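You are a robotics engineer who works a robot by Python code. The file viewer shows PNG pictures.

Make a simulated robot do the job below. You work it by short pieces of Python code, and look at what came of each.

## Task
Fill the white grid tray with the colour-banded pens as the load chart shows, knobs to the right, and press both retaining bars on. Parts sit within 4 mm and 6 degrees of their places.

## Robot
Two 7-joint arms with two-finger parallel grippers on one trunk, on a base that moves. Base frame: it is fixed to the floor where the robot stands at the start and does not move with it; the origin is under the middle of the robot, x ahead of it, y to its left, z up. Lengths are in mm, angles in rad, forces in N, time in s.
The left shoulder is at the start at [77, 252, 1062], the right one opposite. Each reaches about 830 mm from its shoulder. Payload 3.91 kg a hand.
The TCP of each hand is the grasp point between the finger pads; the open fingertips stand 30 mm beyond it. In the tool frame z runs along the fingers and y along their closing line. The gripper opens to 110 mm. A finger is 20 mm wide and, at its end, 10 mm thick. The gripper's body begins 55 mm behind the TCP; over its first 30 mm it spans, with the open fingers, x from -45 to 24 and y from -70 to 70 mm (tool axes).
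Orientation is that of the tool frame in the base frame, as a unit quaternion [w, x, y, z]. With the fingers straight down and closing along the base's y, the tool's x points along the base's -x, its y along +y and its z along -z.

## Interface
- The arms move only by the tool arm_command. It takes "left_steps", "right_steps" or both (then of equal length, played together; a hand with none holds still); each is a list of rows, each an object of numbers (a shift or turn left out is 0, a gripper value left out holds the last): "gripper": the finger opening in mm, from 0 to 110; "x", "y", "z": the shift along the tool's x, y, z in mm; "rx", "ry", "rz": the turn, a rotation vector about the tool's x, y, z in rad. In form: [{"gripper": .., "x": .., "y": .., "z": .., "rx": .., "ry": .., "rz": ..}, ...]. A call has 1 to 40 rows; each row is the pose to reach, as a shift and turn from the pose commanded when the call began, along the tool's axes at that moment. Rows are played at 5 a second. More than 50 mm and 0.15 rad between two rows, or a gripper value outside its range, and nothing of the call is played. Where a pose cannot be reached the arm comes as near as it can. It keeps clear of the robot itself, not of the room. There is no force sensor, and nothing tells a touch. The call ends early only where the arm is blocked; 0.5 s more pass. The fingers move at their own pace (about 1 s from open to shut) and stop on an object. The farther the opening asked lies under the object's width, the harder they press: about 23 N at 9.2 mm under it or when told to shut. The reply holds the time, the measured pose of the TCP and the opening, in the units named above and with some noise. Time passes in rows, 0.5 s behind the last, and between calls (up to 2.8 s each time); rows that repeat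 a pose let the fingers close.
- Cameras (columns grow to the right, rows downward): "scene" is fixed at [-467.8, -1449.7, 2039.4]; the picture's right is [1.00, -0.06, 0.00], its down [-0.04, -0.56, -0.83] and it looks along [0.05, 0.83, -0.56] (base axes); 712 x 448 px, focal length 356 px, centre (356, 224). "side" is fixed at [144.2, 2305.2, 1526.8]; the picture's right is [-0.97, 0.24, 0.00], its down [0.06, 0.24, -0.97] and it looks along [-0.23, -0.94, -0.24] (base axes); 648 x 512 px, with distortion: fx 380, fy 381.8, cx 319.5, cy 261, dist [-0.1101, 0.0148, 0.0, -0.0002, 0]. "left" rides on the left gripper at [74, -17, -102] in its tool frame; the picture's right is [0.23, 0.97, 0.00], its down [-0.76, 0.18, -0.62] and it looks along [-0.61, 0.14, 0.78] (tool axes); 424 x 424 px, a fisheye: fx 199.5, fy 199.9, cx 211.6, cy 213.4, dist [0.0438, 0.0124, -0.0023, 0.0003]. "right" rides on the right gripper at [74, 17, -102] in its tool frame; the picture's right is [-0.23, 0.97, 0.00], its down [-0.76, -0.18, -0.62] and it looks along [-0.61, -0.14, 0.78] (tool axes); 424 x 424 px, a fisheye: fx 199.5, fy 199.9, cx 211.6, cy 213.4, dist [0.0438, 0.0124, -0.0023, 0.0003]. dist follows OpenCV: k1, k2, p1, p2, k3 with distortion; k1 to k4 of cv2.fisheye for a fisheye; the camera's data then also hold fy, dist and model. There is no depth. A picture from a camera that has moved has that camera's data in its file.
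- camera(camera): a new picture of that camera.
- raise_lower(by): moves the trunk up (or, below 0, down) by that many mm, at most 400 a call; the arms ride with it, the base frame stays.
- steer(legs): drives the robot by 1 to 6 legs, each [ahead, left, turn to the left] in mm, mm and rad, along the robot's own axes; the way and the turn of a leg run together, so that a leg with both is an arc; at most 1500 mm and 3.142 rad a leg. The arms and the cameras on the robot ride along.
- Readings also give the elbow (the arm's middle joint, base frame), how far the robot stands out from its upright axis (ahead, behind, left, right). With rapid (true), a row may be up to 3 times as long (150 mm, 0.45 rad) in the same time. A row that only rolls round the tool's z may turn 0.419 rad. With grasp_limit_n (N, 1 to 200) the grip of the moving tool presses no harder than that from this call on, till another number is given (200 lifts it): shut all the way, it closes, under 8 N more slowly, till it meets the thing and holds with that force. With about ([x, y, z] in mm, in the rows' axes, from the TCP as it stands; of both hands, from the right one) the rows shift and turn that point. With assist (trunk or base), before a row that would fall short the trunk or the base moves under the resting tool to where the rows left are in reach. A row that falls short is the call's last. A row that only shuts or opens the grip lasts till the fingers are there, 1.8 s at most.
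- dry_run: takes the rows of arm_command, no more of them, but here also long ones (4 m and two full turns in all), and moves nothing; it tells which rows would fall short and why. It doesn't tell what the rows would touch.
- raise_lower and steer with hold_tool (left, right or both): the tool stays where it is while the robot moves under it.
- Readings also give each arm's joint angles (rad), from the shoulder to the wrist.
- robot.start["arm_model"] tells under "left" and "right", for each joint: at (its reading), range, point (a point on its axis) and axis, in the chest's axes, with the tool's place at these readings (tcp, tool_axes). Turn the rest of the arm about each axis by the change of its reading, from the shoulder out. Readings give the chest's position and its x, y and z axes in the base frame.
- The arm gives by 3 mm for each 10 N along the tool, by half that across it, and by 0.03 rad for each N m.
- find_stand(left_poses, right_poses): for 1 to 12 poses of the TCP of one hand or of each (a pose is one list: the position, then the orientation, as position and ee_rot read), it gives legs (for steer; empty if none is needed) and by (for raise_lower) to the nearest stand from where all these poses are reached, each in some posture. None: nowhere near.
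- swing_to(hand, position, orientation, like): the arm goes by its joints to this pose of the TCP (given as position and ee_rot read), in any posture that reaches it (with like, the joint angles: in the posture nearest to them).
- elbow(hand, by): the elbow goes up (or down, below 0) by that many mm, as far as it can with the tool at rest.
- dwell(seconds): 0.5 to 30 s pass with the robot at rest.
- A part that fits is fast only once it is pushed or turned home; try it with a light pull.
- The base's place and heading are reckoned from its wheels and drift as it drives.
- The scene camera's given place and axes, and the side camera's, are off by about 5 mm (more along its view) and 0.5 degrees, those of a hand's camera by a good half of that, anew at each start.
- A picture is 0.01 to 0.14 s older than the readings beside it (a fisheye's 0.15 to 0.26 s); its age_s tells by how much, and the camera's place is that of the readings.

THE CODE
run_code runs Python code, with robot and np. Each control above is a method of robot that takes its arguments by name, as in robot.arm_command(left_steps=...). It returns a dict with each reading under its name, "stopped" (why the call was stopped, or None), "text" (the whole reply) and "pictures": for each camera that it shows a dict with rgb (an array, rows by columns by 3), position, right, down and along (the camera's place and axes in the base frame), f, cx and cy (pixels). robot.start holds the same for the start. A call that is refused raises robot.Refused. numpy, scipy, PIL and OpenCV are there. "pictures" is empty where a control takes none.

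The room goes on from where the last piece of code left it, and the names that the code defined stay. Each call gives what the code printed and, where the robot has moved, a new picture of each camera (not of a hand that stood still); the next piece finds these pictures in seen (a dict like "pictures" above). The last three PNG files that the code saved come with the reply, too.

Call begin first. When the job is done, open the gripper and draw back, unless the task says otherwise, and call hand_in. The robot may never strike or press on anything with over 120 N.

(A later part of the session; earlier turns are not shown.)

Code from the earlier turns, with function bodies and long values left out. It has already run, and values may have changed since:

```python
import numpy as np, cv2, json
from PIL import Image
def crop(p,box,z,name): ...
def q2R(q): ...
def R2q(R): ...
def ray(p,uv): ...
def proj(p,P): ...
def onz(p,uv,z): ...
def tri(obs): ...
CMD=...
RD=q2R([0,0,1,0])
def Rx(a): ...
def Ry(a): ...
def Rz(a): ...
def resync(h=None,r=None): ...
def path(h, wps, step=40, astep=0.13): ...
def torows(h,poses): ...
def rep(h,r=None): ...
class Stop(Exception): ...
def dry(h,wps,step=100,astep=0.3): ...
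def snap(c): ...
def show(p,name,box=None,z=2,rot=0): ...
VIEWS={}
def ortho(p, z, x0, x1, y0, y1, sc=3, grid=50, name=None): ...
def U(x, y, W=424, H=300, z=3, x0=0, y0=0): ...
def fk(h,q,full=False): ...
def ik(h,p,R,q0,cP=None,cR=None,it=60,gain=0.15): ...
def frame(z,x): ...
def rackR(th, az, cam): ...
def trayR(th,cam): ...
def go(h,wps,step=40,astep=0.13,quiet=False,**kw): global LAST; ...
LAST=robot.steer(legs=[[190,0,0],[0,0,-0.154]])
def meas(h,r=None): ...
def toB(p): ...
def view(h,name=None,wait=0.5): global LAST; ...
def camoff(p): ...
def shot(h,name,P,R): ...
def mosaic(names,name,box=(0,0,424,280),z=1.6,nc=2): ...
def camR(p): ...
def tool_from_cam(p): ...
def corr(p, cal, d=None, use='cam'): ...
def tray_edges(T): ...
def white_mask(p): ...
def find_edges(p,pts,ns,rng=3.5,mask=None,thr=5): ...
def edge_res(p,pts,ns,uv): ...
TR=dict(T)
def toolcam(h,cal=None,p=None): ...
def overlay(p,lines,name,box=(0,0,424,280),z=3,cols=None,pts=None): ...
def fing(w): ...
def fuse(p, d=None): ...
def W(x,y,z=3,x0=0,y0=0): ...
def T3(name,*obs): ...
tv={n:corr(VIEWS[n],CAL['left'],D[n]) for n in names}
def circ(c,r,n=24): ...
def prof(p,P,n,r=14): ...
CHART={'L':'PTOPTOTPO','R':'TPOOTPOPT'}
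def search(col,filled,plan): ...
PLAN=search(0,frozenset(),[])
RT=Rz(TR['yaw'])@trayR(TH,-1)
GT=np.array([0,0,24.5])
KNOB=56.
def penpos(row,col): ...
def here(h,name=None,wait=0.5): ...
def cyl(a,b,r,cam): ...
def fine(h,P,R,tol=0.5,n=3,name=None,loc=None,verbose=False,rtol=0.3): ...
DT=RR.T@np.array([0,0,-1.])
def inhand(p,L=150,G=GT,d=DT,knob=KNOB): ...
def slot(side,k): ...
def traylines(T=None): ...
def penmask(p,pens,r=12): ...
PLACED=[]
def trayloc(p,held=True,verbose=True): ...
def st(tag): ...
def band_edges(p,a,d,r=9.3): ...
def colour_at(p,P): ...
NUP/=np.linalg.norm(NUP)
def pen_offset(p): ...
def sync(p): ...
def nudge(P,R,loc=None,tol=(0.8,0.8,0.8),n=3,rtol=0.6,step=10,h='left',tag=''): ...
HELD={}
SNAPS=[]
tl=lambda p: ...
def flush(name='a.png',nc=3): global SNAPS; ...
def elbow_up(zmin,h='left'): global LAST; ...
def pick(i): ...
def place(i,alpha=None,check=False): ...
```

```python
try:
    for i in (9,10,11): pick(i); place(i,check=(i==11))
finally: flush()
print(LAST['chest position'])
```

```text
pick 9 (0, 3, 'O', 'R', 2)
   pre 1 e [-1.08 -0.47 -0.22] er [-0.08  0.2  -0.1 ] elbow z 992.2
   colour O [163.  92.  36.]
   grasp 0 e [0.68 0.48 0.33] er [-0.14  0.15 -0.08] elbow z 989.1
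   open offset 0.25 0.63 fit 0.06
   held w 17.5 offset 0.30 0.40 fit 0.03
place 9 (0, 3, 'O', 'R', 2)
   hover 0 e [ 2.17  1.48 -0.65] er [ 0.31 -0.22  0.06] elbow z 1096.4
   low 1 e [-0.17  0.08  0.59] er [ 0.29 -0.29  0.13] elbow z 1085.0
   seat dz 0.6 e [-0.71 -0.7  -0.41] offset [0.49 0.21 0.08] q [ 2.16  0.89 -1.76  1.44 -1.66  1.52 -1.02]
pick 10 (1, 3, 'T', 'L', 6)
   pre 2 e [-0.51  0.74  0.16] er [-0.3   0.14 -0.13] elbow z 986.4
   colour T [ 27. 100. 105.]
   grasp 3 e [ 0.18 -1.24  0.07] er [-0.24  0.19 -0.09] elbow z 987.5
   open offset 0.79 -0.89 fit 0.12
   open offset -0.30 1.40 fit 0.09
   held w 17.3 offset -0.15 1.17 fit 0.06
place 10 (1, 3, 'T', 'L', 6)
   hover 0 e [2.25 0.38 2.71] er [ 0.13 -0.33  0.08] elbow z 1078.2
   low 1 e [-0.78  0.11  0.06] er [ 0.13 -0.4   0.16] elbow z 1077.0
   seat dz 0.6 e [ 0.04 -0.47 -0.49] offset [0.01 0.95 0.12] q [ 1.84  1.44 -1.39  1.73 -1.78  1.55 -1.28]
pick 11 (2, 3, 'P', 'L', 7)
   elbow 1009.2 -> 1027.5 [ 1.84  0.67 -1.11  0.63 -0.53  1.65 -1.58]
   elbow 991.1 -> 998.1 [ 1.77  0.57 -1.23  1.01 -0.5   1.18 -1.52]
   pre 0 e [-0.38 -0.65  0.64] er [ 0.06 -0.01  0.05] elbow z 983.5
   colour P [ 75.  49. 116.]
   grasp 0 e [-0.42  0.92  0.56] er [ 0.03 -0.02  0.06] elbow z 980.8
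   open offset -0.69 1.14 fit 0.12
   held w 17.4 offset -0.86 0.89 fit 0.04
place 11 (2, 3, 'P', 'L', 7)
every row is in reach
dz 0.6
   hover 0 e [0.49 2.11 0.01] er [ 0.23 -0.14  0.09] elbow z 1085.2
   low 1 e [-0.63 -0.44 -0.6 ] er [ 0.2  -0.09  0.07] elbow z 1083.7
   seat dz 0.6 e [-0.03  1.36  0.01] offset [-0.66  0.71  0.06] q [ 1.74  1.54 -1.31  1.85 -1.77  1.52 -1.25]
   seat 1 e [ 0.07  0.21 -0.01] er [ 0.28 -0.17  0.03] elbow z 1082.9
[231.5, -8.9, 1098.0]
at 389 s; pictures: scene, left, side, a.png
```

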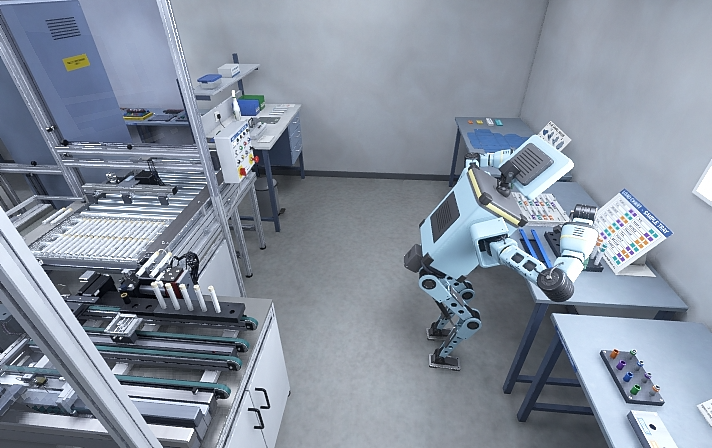

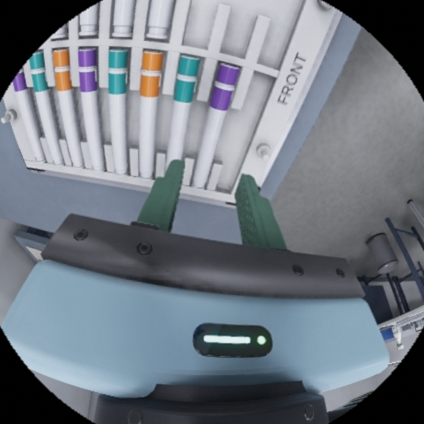

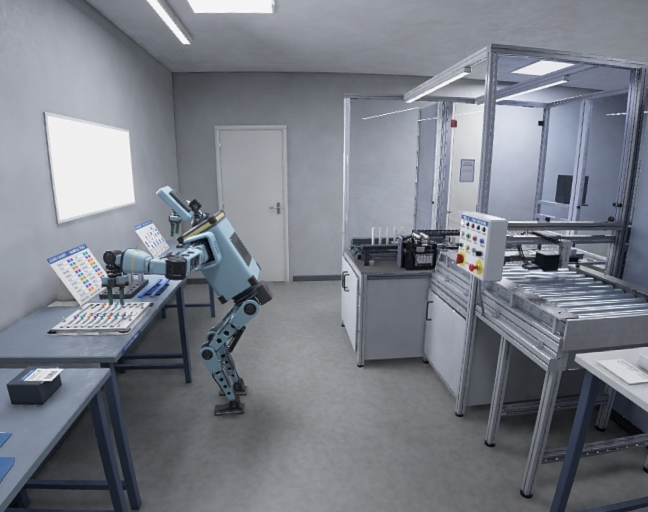

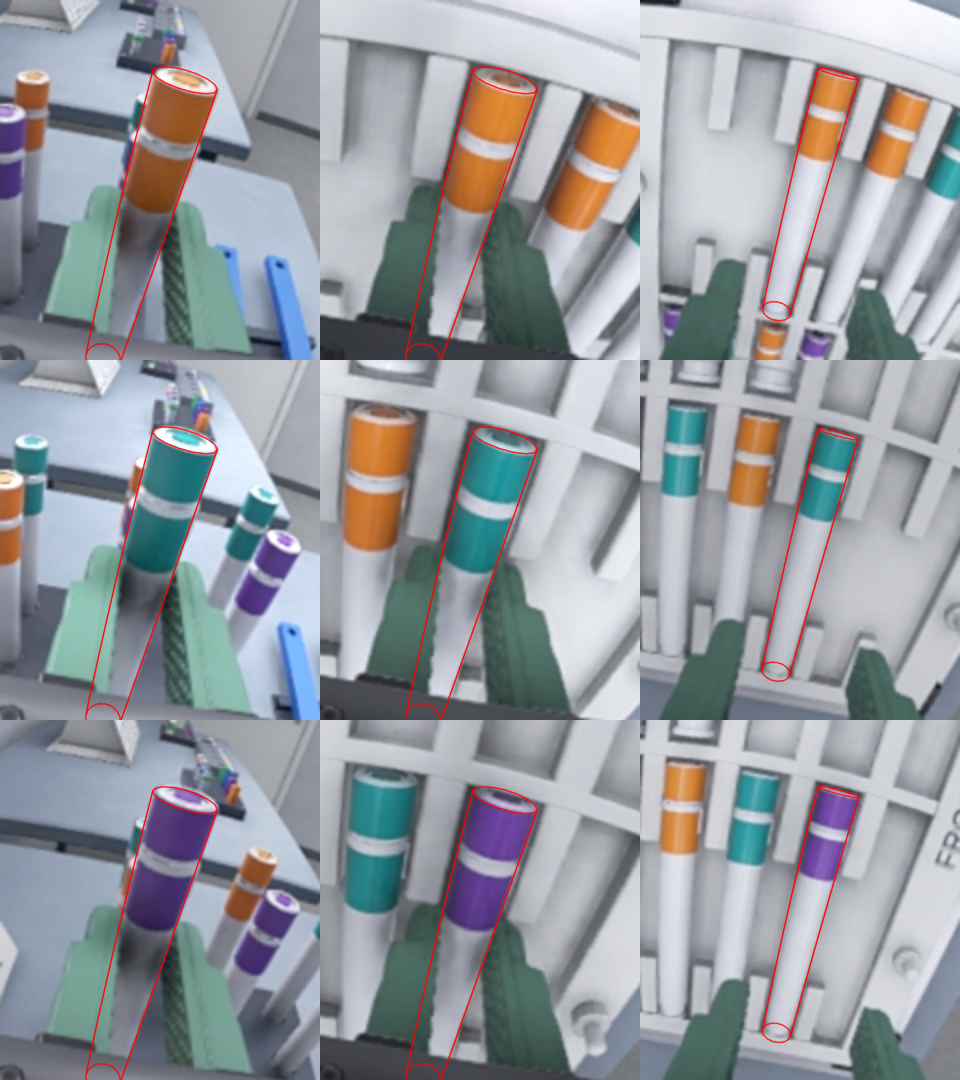

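```python
try:
    for i in (12,13,14): pick(i); place(i,check=True)
finally: flush()
print(LAST['chest position'])
```

```text
pick 12 (0, 4, 'P', 'R', 1)
   elbow 1007.8 -> 1029.2 [ 1.66  1.18 -1.16  1.5  -0.35  1.28 -1.53]
   elbow 990.8 -> 1000.5 [ 1.72  0.86 -1.35  1.76 -0.51  0.7  -1.4 ]
   pre 0 e [-1.4   0.15 -0.46] er [0.18 0.22 0.18] elbow z 976.2
   colour P [ 67.  44. 106.]
   grasp 0 e [ 0.28 -0.09  0.3 ] er [0.02 0.14 0.19] elbow z 978.4
   open offset 0.05 1.17 fit 0.06
   held w 17.7 offset -0.01 0.94 fit 0.04
place 12 (0, 4, 'P', 'R', 1)
every row is in reach
dz 0.6
   hover 0 e [ 0.5  -0.09  0.76] er [-0.    0.13 -0.07] elbow z 1095.7
   low 0 e [-0.58  0.8   0.59] er [-0.    0.17  0.07] elbow z 1091.4
   seat dz 0.6 e [-0.28 -1.04  0.76] offset [0.02 0.97 0.08] q [ 2.13  0.79 -1.72  1.25 -1.67  1.52 -1.1 ]
pick 13 (2, 4, 'O', 'R', 6)
   elbow 984.4 -> 989.7 [ 1.76  0.48 -1.22  1.01 -0.56  1.1  -1.48]
   pre 0 e [1.68 0.33 1.67] er [0.02 0.47 0.08] elbow z 976.4
   colour O [156.  87.  35.]
   grasp 0 e [ 0.73 -0.53  0.03] er [0.07 0.41 0.03] elbow z 977.0
   open offset 0.42 0.15 fit 0.13
   held w 17.4 offset 0.27 -0.08 fit 0.11
place 13 (2, 4, 'O', 'R', 6)
every row is in reach
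dz 0.6
   hover 0 e [0.22 0.51 1.19] er [ 0.26 -0.16  0.37] elbow z 1076.8
   low 1 e [ 0.15  0.1  -0.63] er [ 0.2  -0.08  0.39] elbow z 1071.5
   seat dz 0.6 e [ 0.19 -0.8   0.49] offset [ 0.41 -0.31  0.08] q [ 1.94  1.24 -1.49  2.03 -1.77  1.65 -0.79]
pick 14 (1, 4, 'P', 'R', 7)
   elbow 1006.0 -> 1026.6 [ 1.75  0.97 -1.2   1.18 -0.39  1.4  -1.55]
   elbow 994.7 -> 1002.9 [ 1.76  0.7  -1.35  1.44 -0.47  0.85 -1.46]
   pre 0 e [-0.5  -0.11  0.62] er [ 0.02  0.16 -0.09] elbow z 986.0
   colour P [ 82.  55. 128.]
   grasp 1 e [ 0.21 -0.83  0.83] er [0.08 0.14 0.06] elbow z 987.4
   open offset -0.34 0.18 fit 0.08
   held w 17.7 offset -0.41 0.12 fit 0.06
place 14 (1, 4, 'P', 'R', 7)
every row is in reach
dz 0.6
   hover 1 e [ 0.23 -1.01  1.07] er [ 0.16  0.1  -0.08] elbow z 1079.3
   low 0 e [-0.32  0.15 -1.43] er [ 0.19 -0.12 -0.12] elbow z 1075.3
   seat dz 0.6 e [-0.63  0.03 -0.98] offset [-0.36  0.17  0.01] q [ 1.93  1.32 -1.5   2.15 -1.77  1.64 -0.74]
[231.1, -7.6, 1099.3]
at 465 s; pictures: scene, left, side, a.png
```

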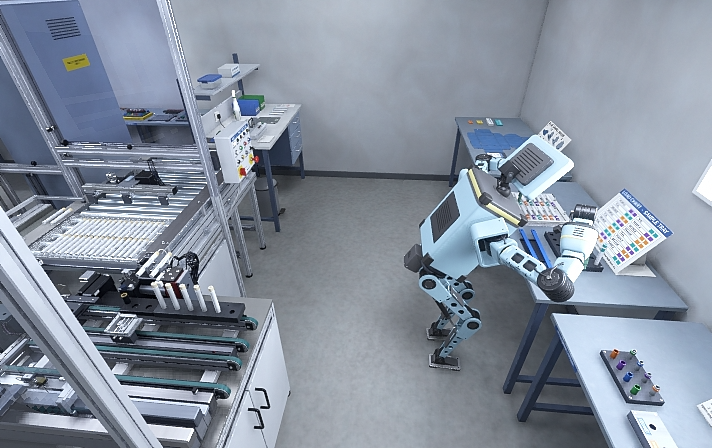

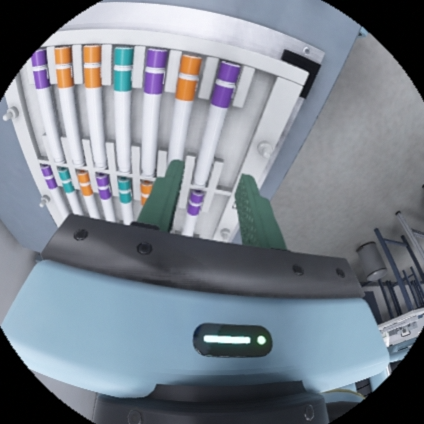

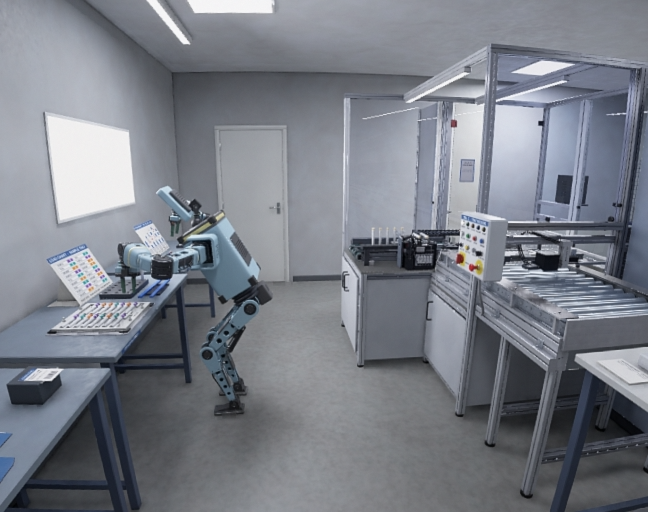

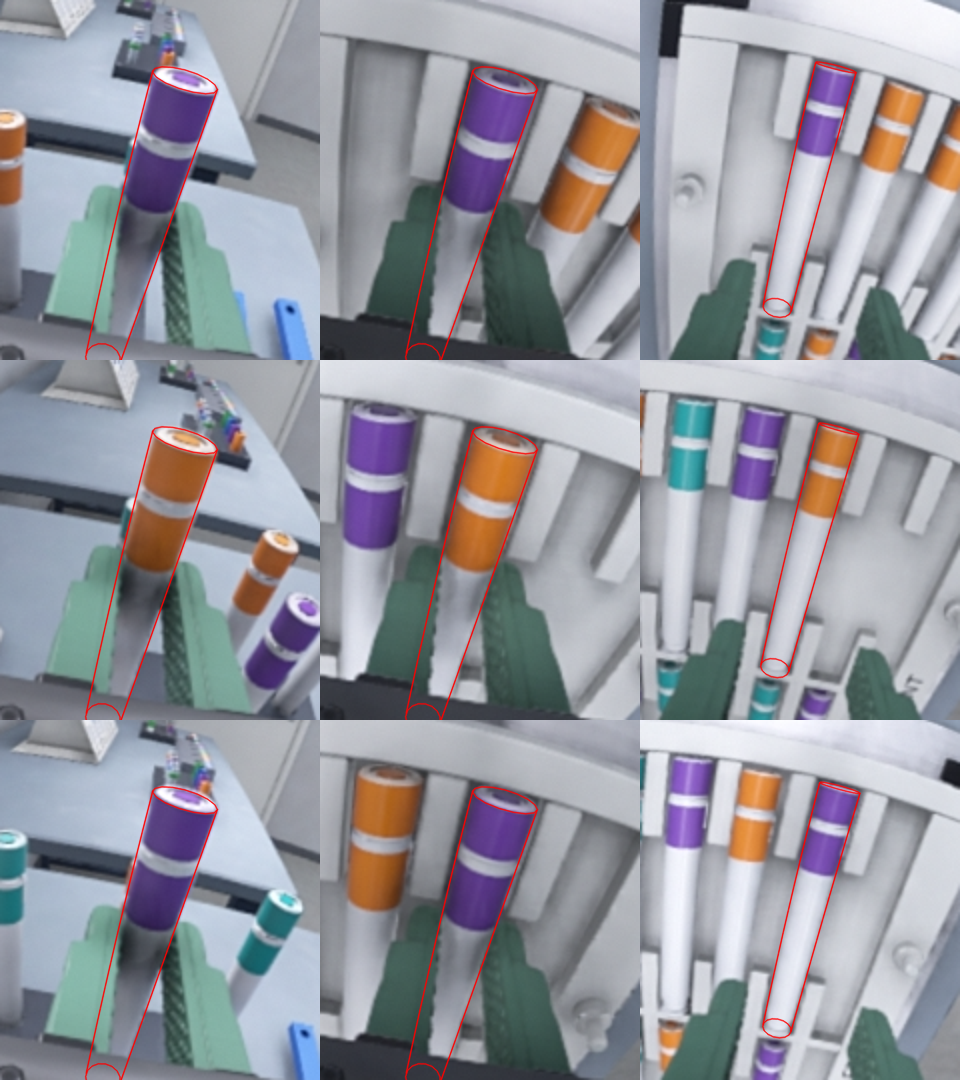

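```python
try:
    for i in (15,16,17): pick(i); place(i,check=True)
finally: flush()
print(LAST['chest position'])
```

```text
pick 15 (0, 5, 'T', 'R', 0)
   elbow 994.9 -> 1001.8 [ 1.76  0.74 -1.42  1.73 -0.52  0.6  -1.38]
   pre 0 e [ 0.88 -1.17  0.23] er [0.04 0.31 0.12] elbow z 989.7
   colour T [21. 92. 97.]
   grasp 0 e [-0.02  0.47 -0.54] er [0.13 0.35 0.15] elbow z 985.8
   open offset 0.79 1.12 fit 0.08
   held w 17.5 offset 0.39 1.85 fit 0.14
place 15 (0, 5, 'T', 'R', 0)
every row is in reach
dz 7.732081656185301
   few edges 10
   hover 0 e [-1.91  1.36  1.71] er [-0.07 -0.26  0.23] elbow z 1104.3
   few edges 5
   few edges 3
   low 1 e [-0.03 -0.1   0.41] er [-0.13 -0.28  0.07] elbow z 1098.7
   few edges 2
   seat dz 7.7 e [-0.51 -0.21 -1.75] offset [0.66 1.28 0.17] q [ 2.15  0.83 -1.77  1.33 -1.78  1.29 -0.99]
pick 16 (1, 5, 'O', 'L', 8)
   pre 0 e [0.38 0.5  0.51] er [0.12 0.15 0.14] elbow z 981.0
   colour O [154.  86.  36.]
   grasp 3 e [ 1.27  0.08 -0.09] er [0.11 0.13 0.09] elbow z 980.2
   open offset 0.52 1.42 fit 0.04
   held w 17.6 offset 1.21 1.14 fit 0.12
place 16 (1, 5, 'O', 'L', 8)
every row is in reach
dz 7.397974242817668
   hover 0 e [-0.08  2.11  2.31] er [ 0.36  0.12 -0.  ] elbow z 1087.2
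   low 0 e [0.37 0.53 0.63] er [0.23 0.1  0.  ] elbow z 1088.9
   seat dz 7.4 e [-0.15 -0.85 -0.62] offset [1.49 0.75 0.14] q [ 1.75  1.51 -1.33  1.81 -1.72  1.72 -1.29]
pick 17 (2, 5, 'T', 'R', 8)
   elbow 1012.0 -> 1029.4 [ 1.8   0.63 -1.02  0.59 -0.61  1.68 -1.58]
   elbow 987.2 -> 998.2 [ 1.76  0.4  -1.26  0.99 -0.54  1.02 -1.49]
   pre 0 e [-0.24 -1.9  -0.28] er [ 0.3  -0.05 -0.17] elbow z 987.3
   colour T [ 26.  98. 102.]
   grasp 3 e [ 1.92  0.51 -0.37] er [ 0.49 -0.09 -0.16] elbow z 987.0
   open offset 0.04 0.89 fit 0.04
   held w 17.4 offset -0.18 0.97 fit 0.08
place 17 (2, 5, 'T', 'R', 8)
every row is in reach
dz 7.231717310712497
   few edges 11
   hover 0 e [-1.59 -1.08  0.14] er [-0.25  0.    0.27] elbow z 1073.8
   few edges 8
   low 0 e [-0.32  0.23 -1.45] er [-0.15 -0.01  0.3 ] elbow z 1078.5
   few edges 5
   seat dz 7.2 e [-1.23 -1.36 -1.17] offset [0.07 0.74 0.11] q [ 1.91  1.29 -1.51  2.11 -1.64  1.77 -0.77]
   few edges 5
   few edges 5
   few edges 4
   seat 2 e [-0.3  -0.55 -0.39] er [-0.43  0.04  0.36] elbow z 1075.3
   few edges 11
[229.7, -8.4, 1106.7]
at 546 s; pictures: scene, left, side, a.png
```

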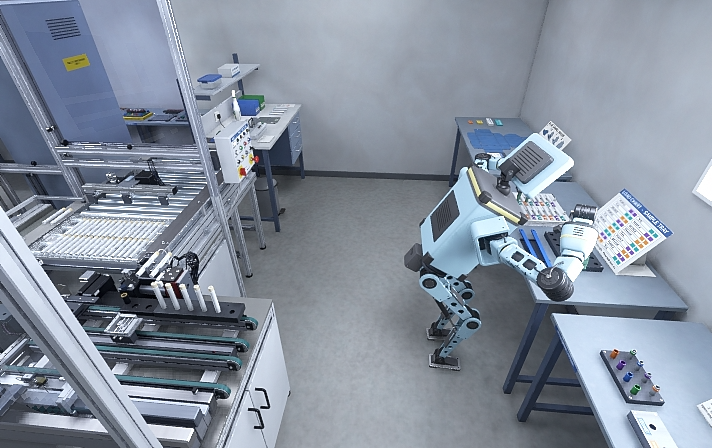

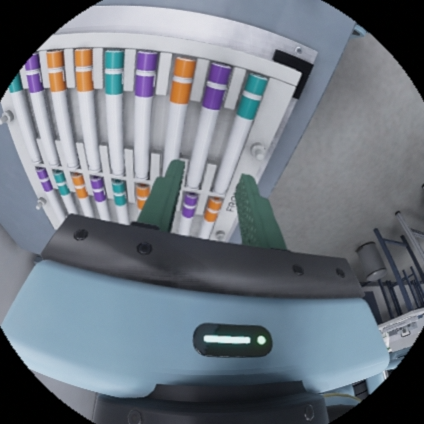

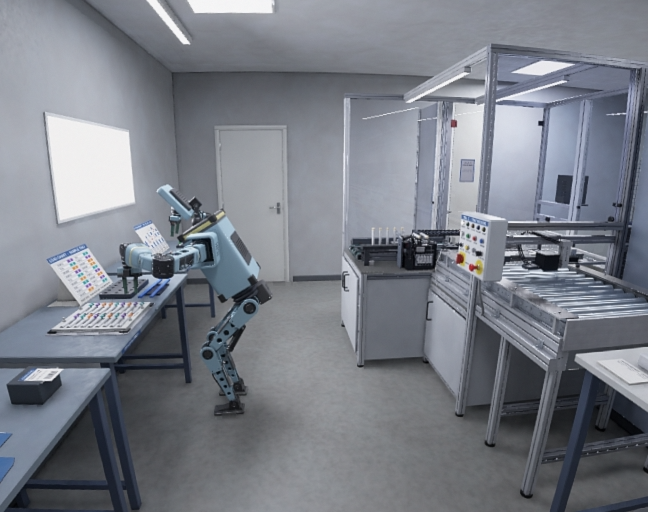

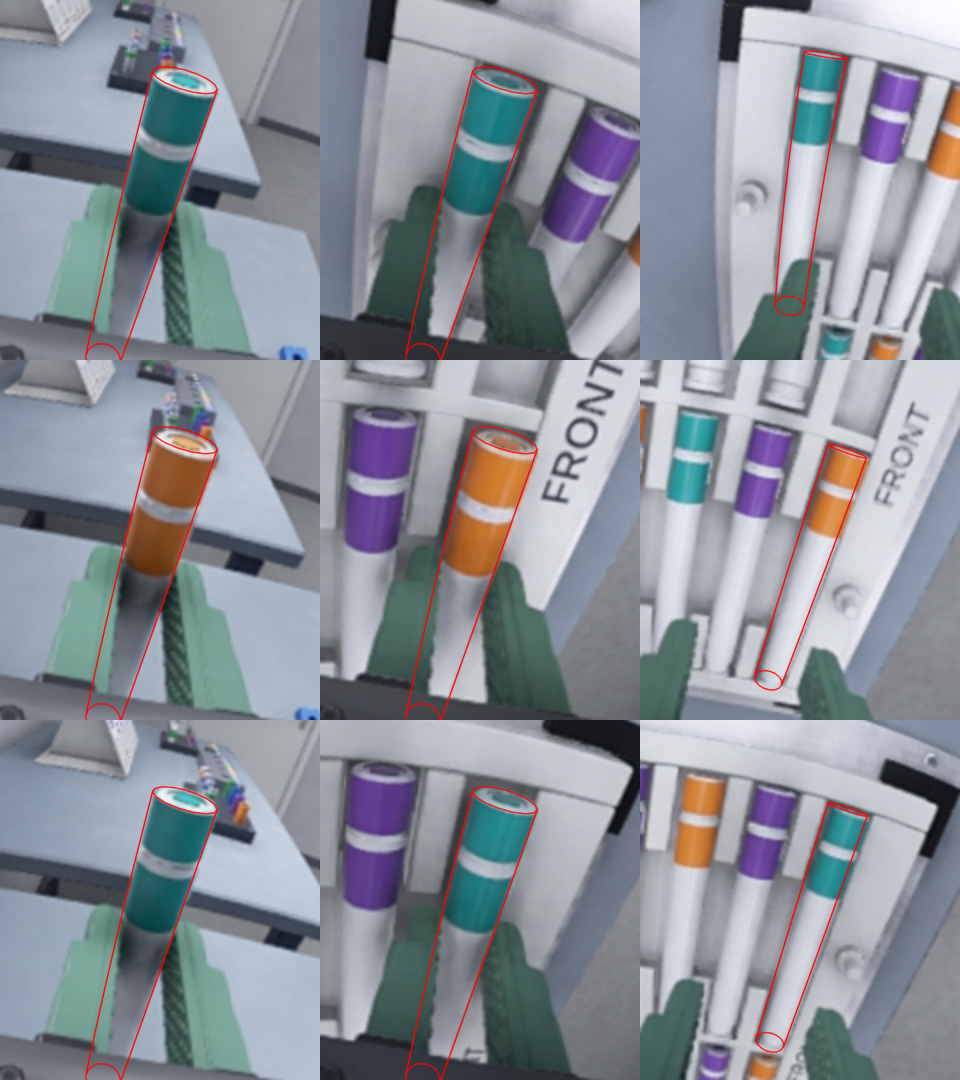

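```python
RV=trayR(90,-1)
go('left',[([689,490,975],RV,110)],quiet=True); pa=here('left','C1')
go('left',[([689,650,975],RV)],quiet=True); pb=here('left','C2')
ia=ortho(pa,842,500,880,335,523,3,grid=0); ib=ortho(pb,842,500,880,523,711,3,grid=0)
im=np.hstack([ib,ia]).copy()
for side in 'LR':
    for k in range(9):
        c=slot(side,k)
        for dv in (-75,75):
            x=int((711-(c[1]+dv))*3); y=int((880-c[0])*3); cv2.drawMarker(im,(x,y),(255,0,0),cv2.MARKER_CROSS,8,1)
Image.fromarray(im).save('a.png')
for side,p in (('L',pb),('R',pa)):
    print(side,''.join(colour_at(p,slot(side,k)+[0,-42,9])[0] for k in range(9)),CHART[side])
```

```text
L PTOPTOTPO PTOPTOTPO
R TPOOTPOPT TPOOTPOPT
at 549 s; pictures: scene, left, side, a.png
```

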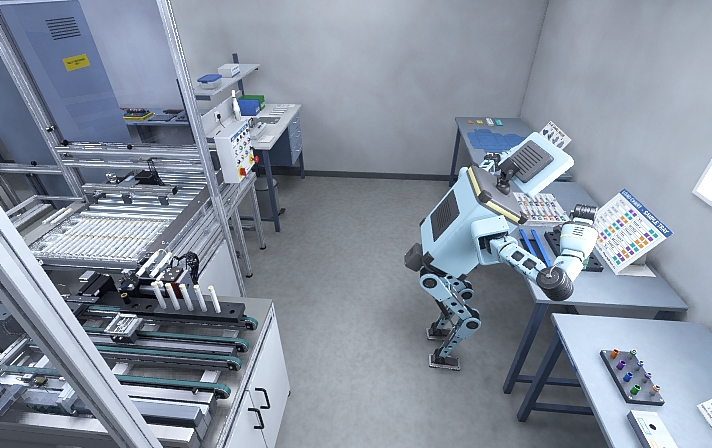

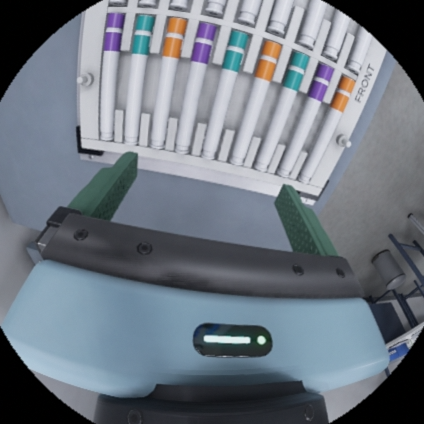

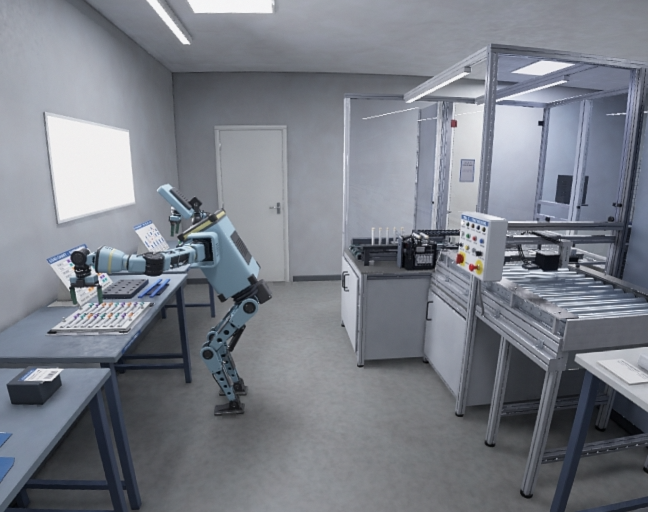

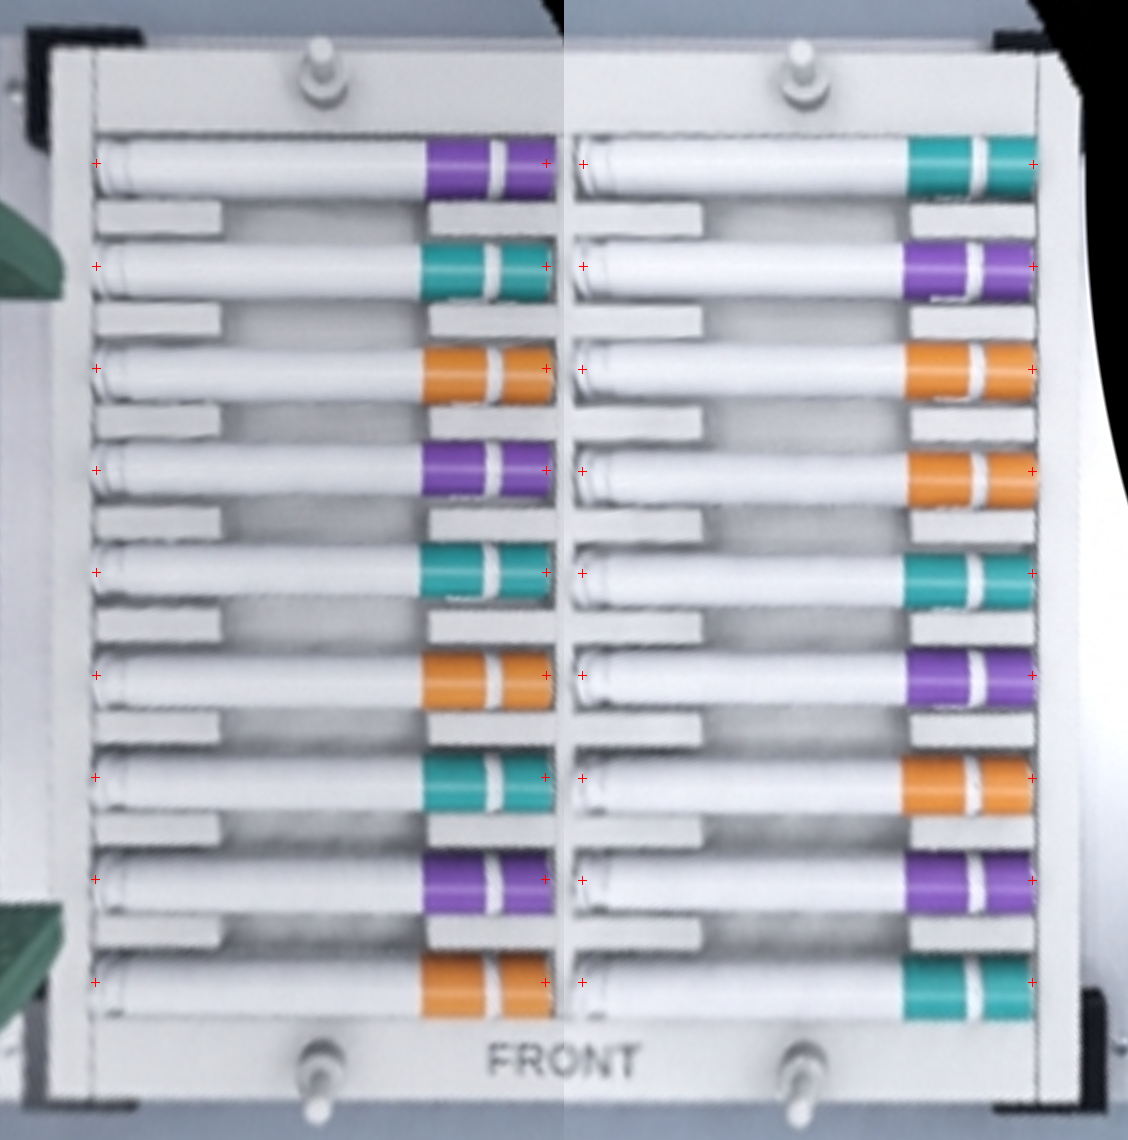

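```python
RF=Rz(180)@RD   # fingers down, camera on the far side
def shot(h,name,P,R,w=None):
    go(h,[(P,R,w)] if w is not None else [(P,R)],quiet=True); p=here(h,name); sync(p); print(name,p['tool'][0],np.array(p['q'])); return p
shot('left','P1',[560,640,925],trayR(80,-1))
shot('left','P2',[560,480,925],trayR(80,-1))
shot('left','P3',[780,480,925],Ry(-15)@trayR(80,-1))
shot('left','P4',[780,620,925],Ry(-15)@trayR(80,-1))
go('left',[([700,450,1000],RV)],quiet=True)
shot('left','B1',[568,300,920],RV)
shot('left','B2',[568,130,980],RV)
shot('left','B3',[568,-20,920],RV)
mosaic(['P1','P2','P3','P4'],'a.png'); mosaic(['B1','B2','B3'],'b.png')
```

```text
P1 [558.73 638.5  924.06] [ 1.87  1.65 -1.34  1.77 -1.72  1.6  -1.46]
P2 [564.25 479.85 925.33] [ 1.83  1.49 -1.26  2.14 -1.7   1.74 -0.93]
P3 [777.99 479.56 923.96] [ 1.89  1.03 -1.25  1.49 -1.95  1.53 -1.13]
P4 [782.28 622.38 926.  ] [ 1.89  1.07 -1.21  1.09 -1.92  1.43 -1.55]
B1 [567.43 295.57 920.66] [ 1.81  1.1  -1.22  2.28 -1.59  1.73 -0.41]
B2 [568.94 133.1  980.15] [ 2.08  0.57 -1.34  2.14 -1.46  1.76  0.01]
B3 [565.61 -20.28 919.14] [ 2.02  0.11 -1.49  1.83 -1.62  1.67  0.14]
at 564 s; pictures: scene, left, side, a.png, b.png
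```

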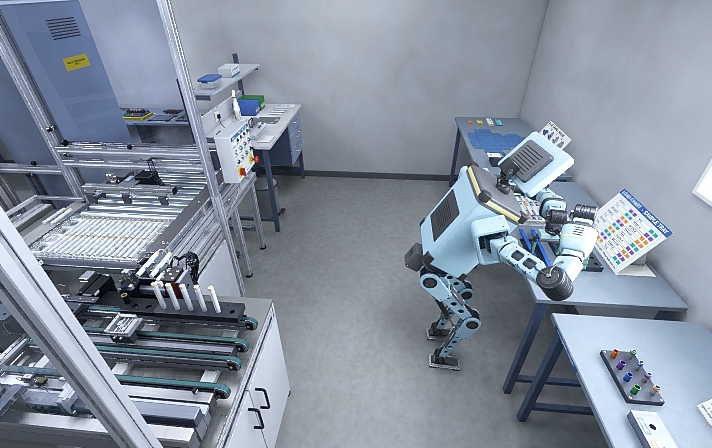

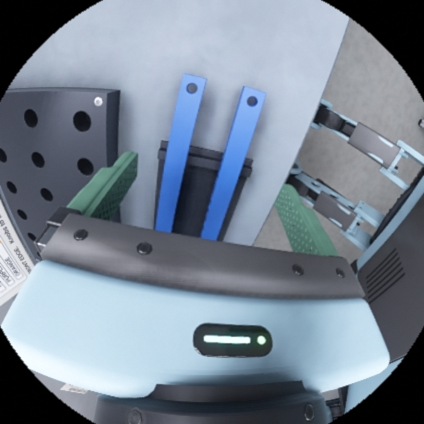

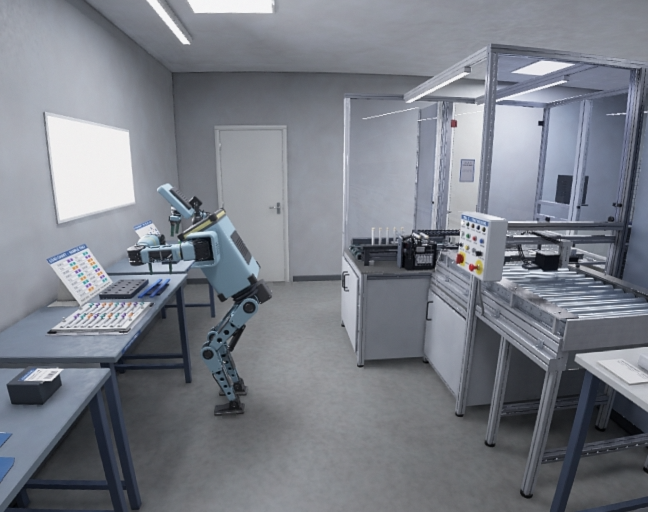

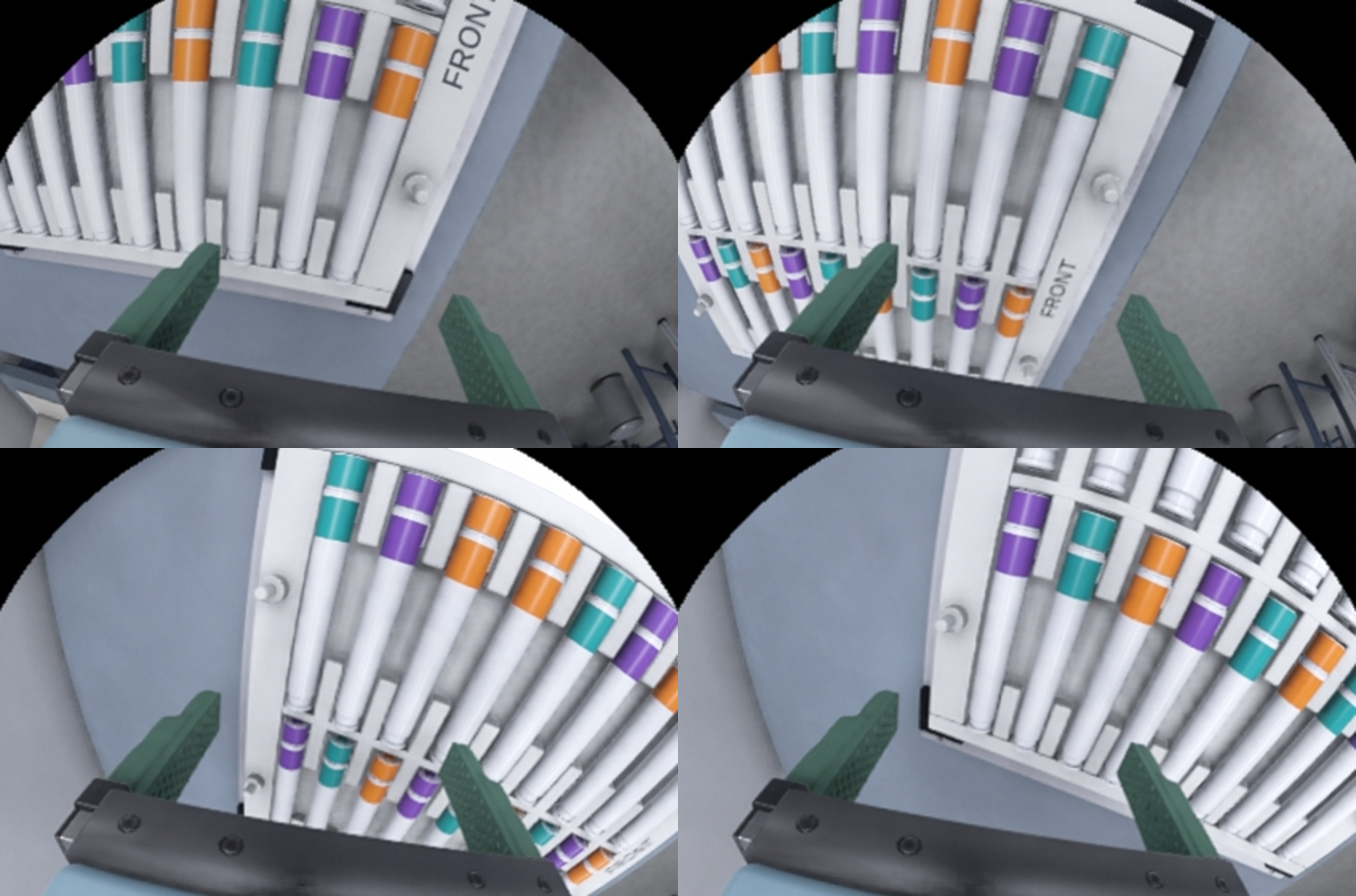

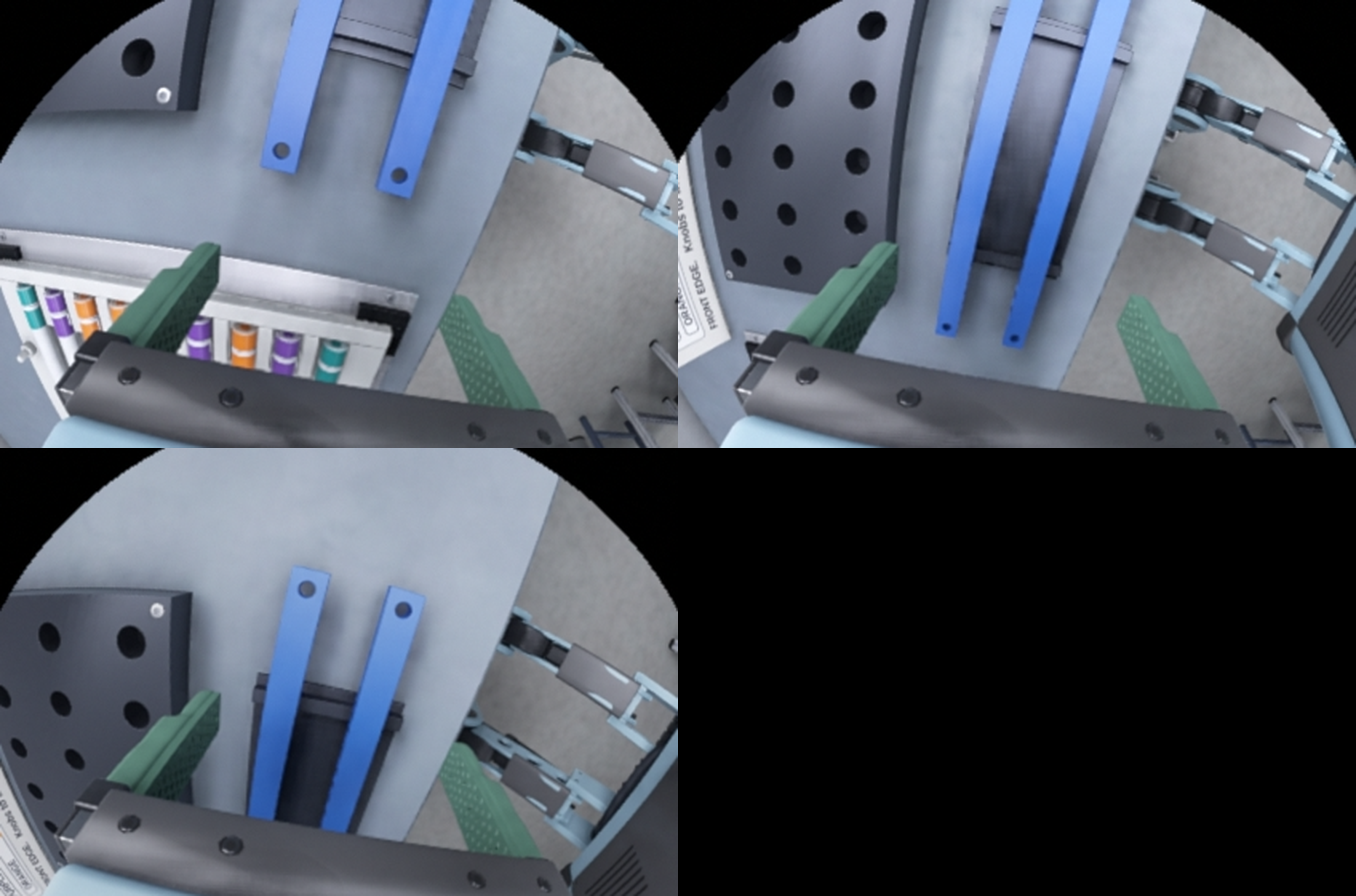

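```python
B1,B2,B3=[fuse(VIEWS[n]) for n in('B1','B2','B3')]
shot('left','B4',[568,130,960],RV)
go('left',[([640,400,1000],trayR(125,-1))],quiet=True)
B5=shot('left','B5',[640,300,930],rackR(72,-110,-1))
a=ortho(B1,842,520,620,210,270,8,grid=10); b=ortho(B3,842,520,620,-105,-45,8,grid=10); c=ortho(B5,842,520,620,210,270,8,grid=10)
Image.fromarray(np.hstack([a,b,c])).save('a.png')
show(B5,'b.png',(200,80,380,260),6)
```

```text
B4 [569.4  131.18 960.7 ] [ 2.08  0.57 -1.38  2.15 -1.49  1.72  0.01]
B5 [639.38 301.18 930.75] [ 1.55  1.09 -1.15  1.52 -0.55  1.5  -1.63]
at 570 s; pictures: scene, left, side, a.png, b.png
```

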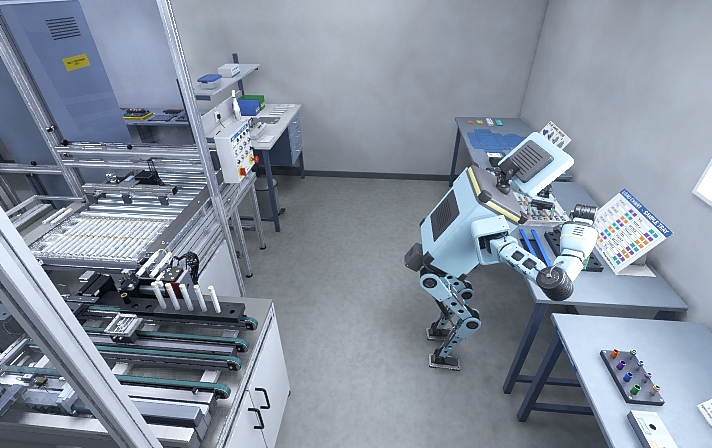

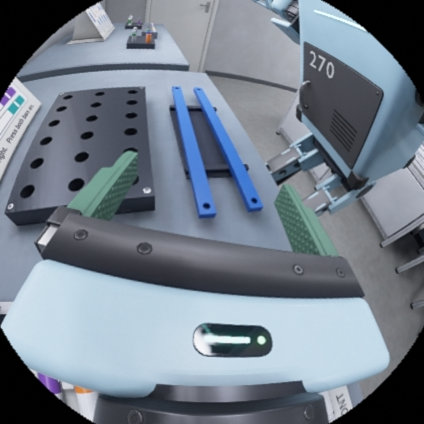

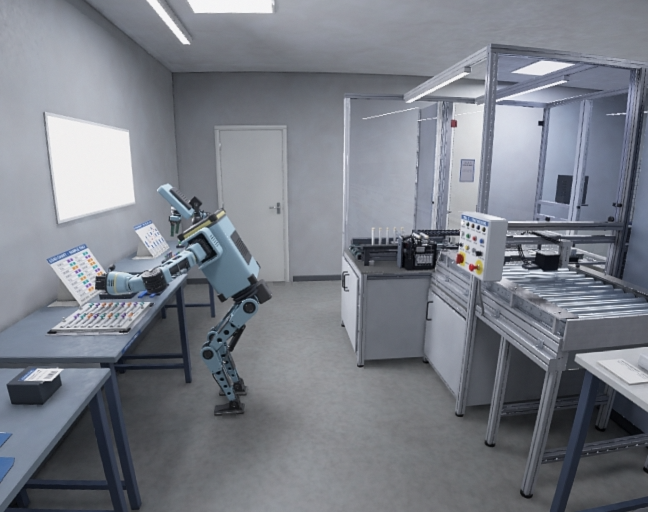

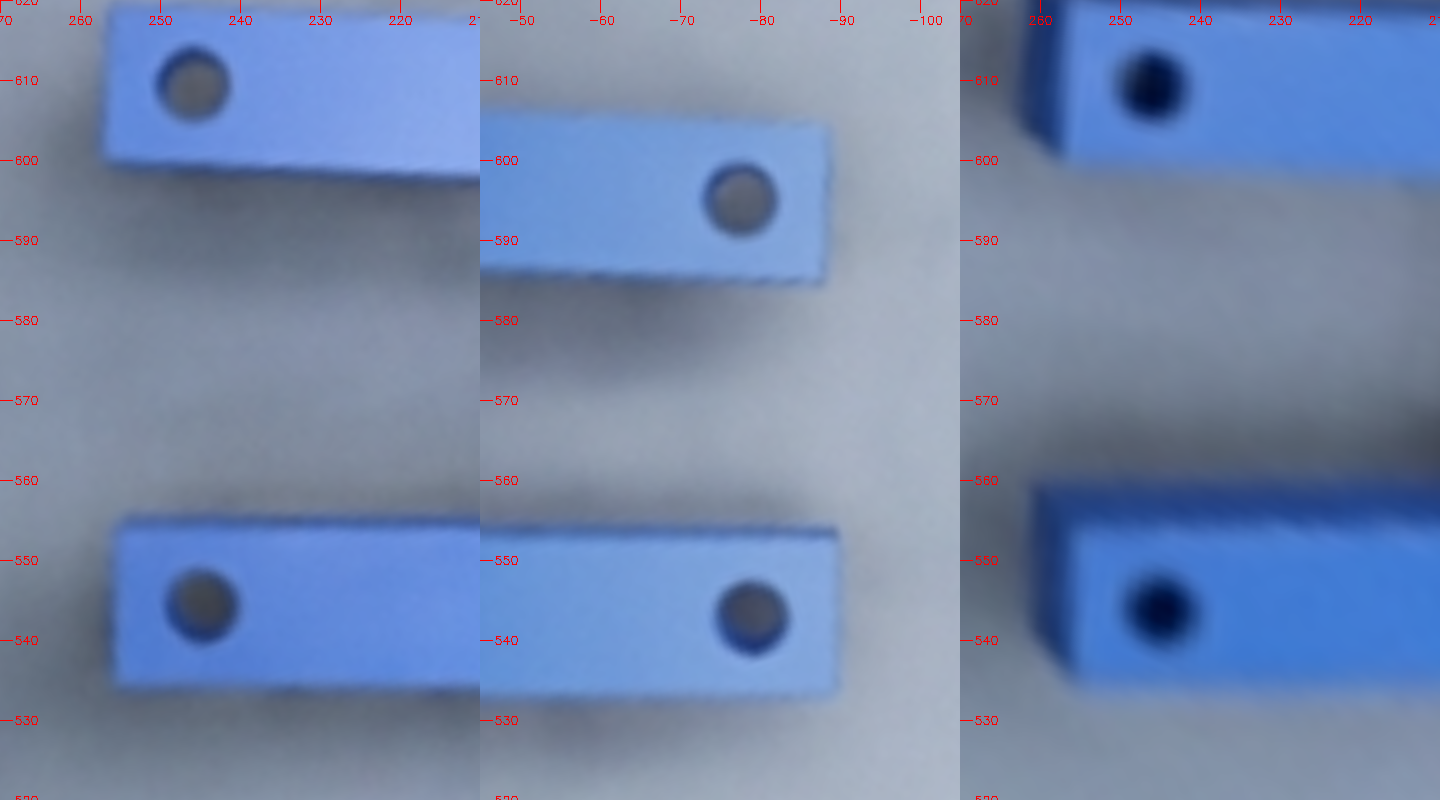

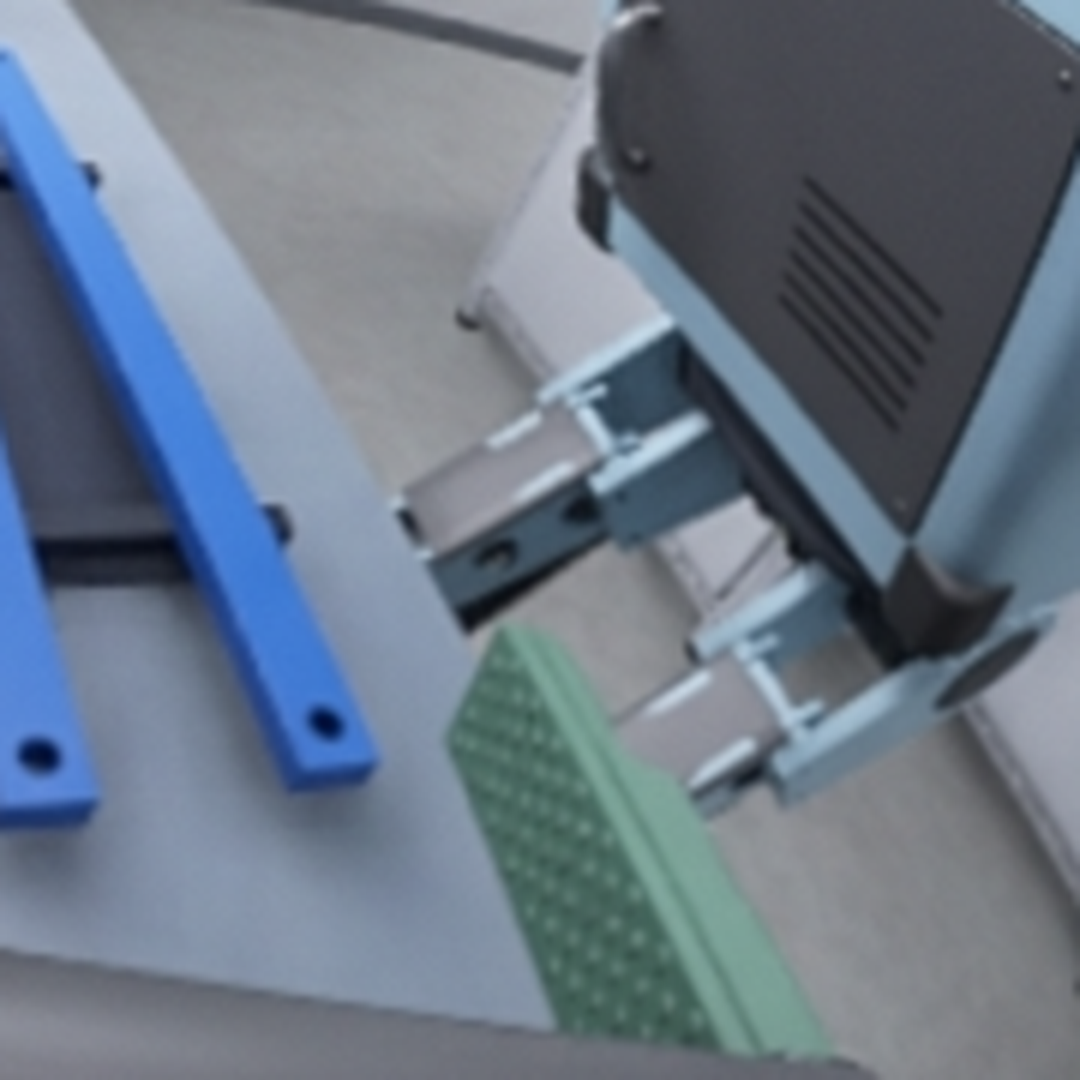

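```python
def peg(side,end): # end +1 back, -1 front
    c=Rz(TR['yaw'])@np.array([end*162.,(1 if side=='L' else -1)*81.07,0]); return np.array([TR['u']+c[0],TR['v']+c[1],0])
def peglines(c,zs=848.5,zt=860): return [circ(c+[0,0,zt],4),circ(c+[0,0,zs],4),circ(c+[0,0,zs],7.5),circ(c+[0,0,839.5],7.5)]
def pegcrop(p,c,lines=True,z=9,r=20):
    uv=proj(p,c+[0,0,850])[0].astype(int); box=(uv[0]-r,uv[1]-r,uv[0]+r,uv[1]+r)
    return overlay(p,peglines(c) if lines else [],None,box,z)
rows=[]
for lst in ([('P1','L',-1),('P2','R',-1),('P3','R',1),('P4','L',1)],[('T4','R',-1),('T3','L',-1),('T2','R',1),('T4','L',1)]):
    ps=[(tv[n] if n in tv else fuse(VIEWS[n]),peg(s_,e)) for n,s_,e in lst]
    rows.append(np.hstack([pegcrop(p,c) for p,c in ps])); rows.append(np.hstack([pegcrop(p,c,False) for p,c in ps]))
Image.fromarray(np.vstack(rows)).save('a.png')
```

```text
at 570 s; pictures: a.png
```

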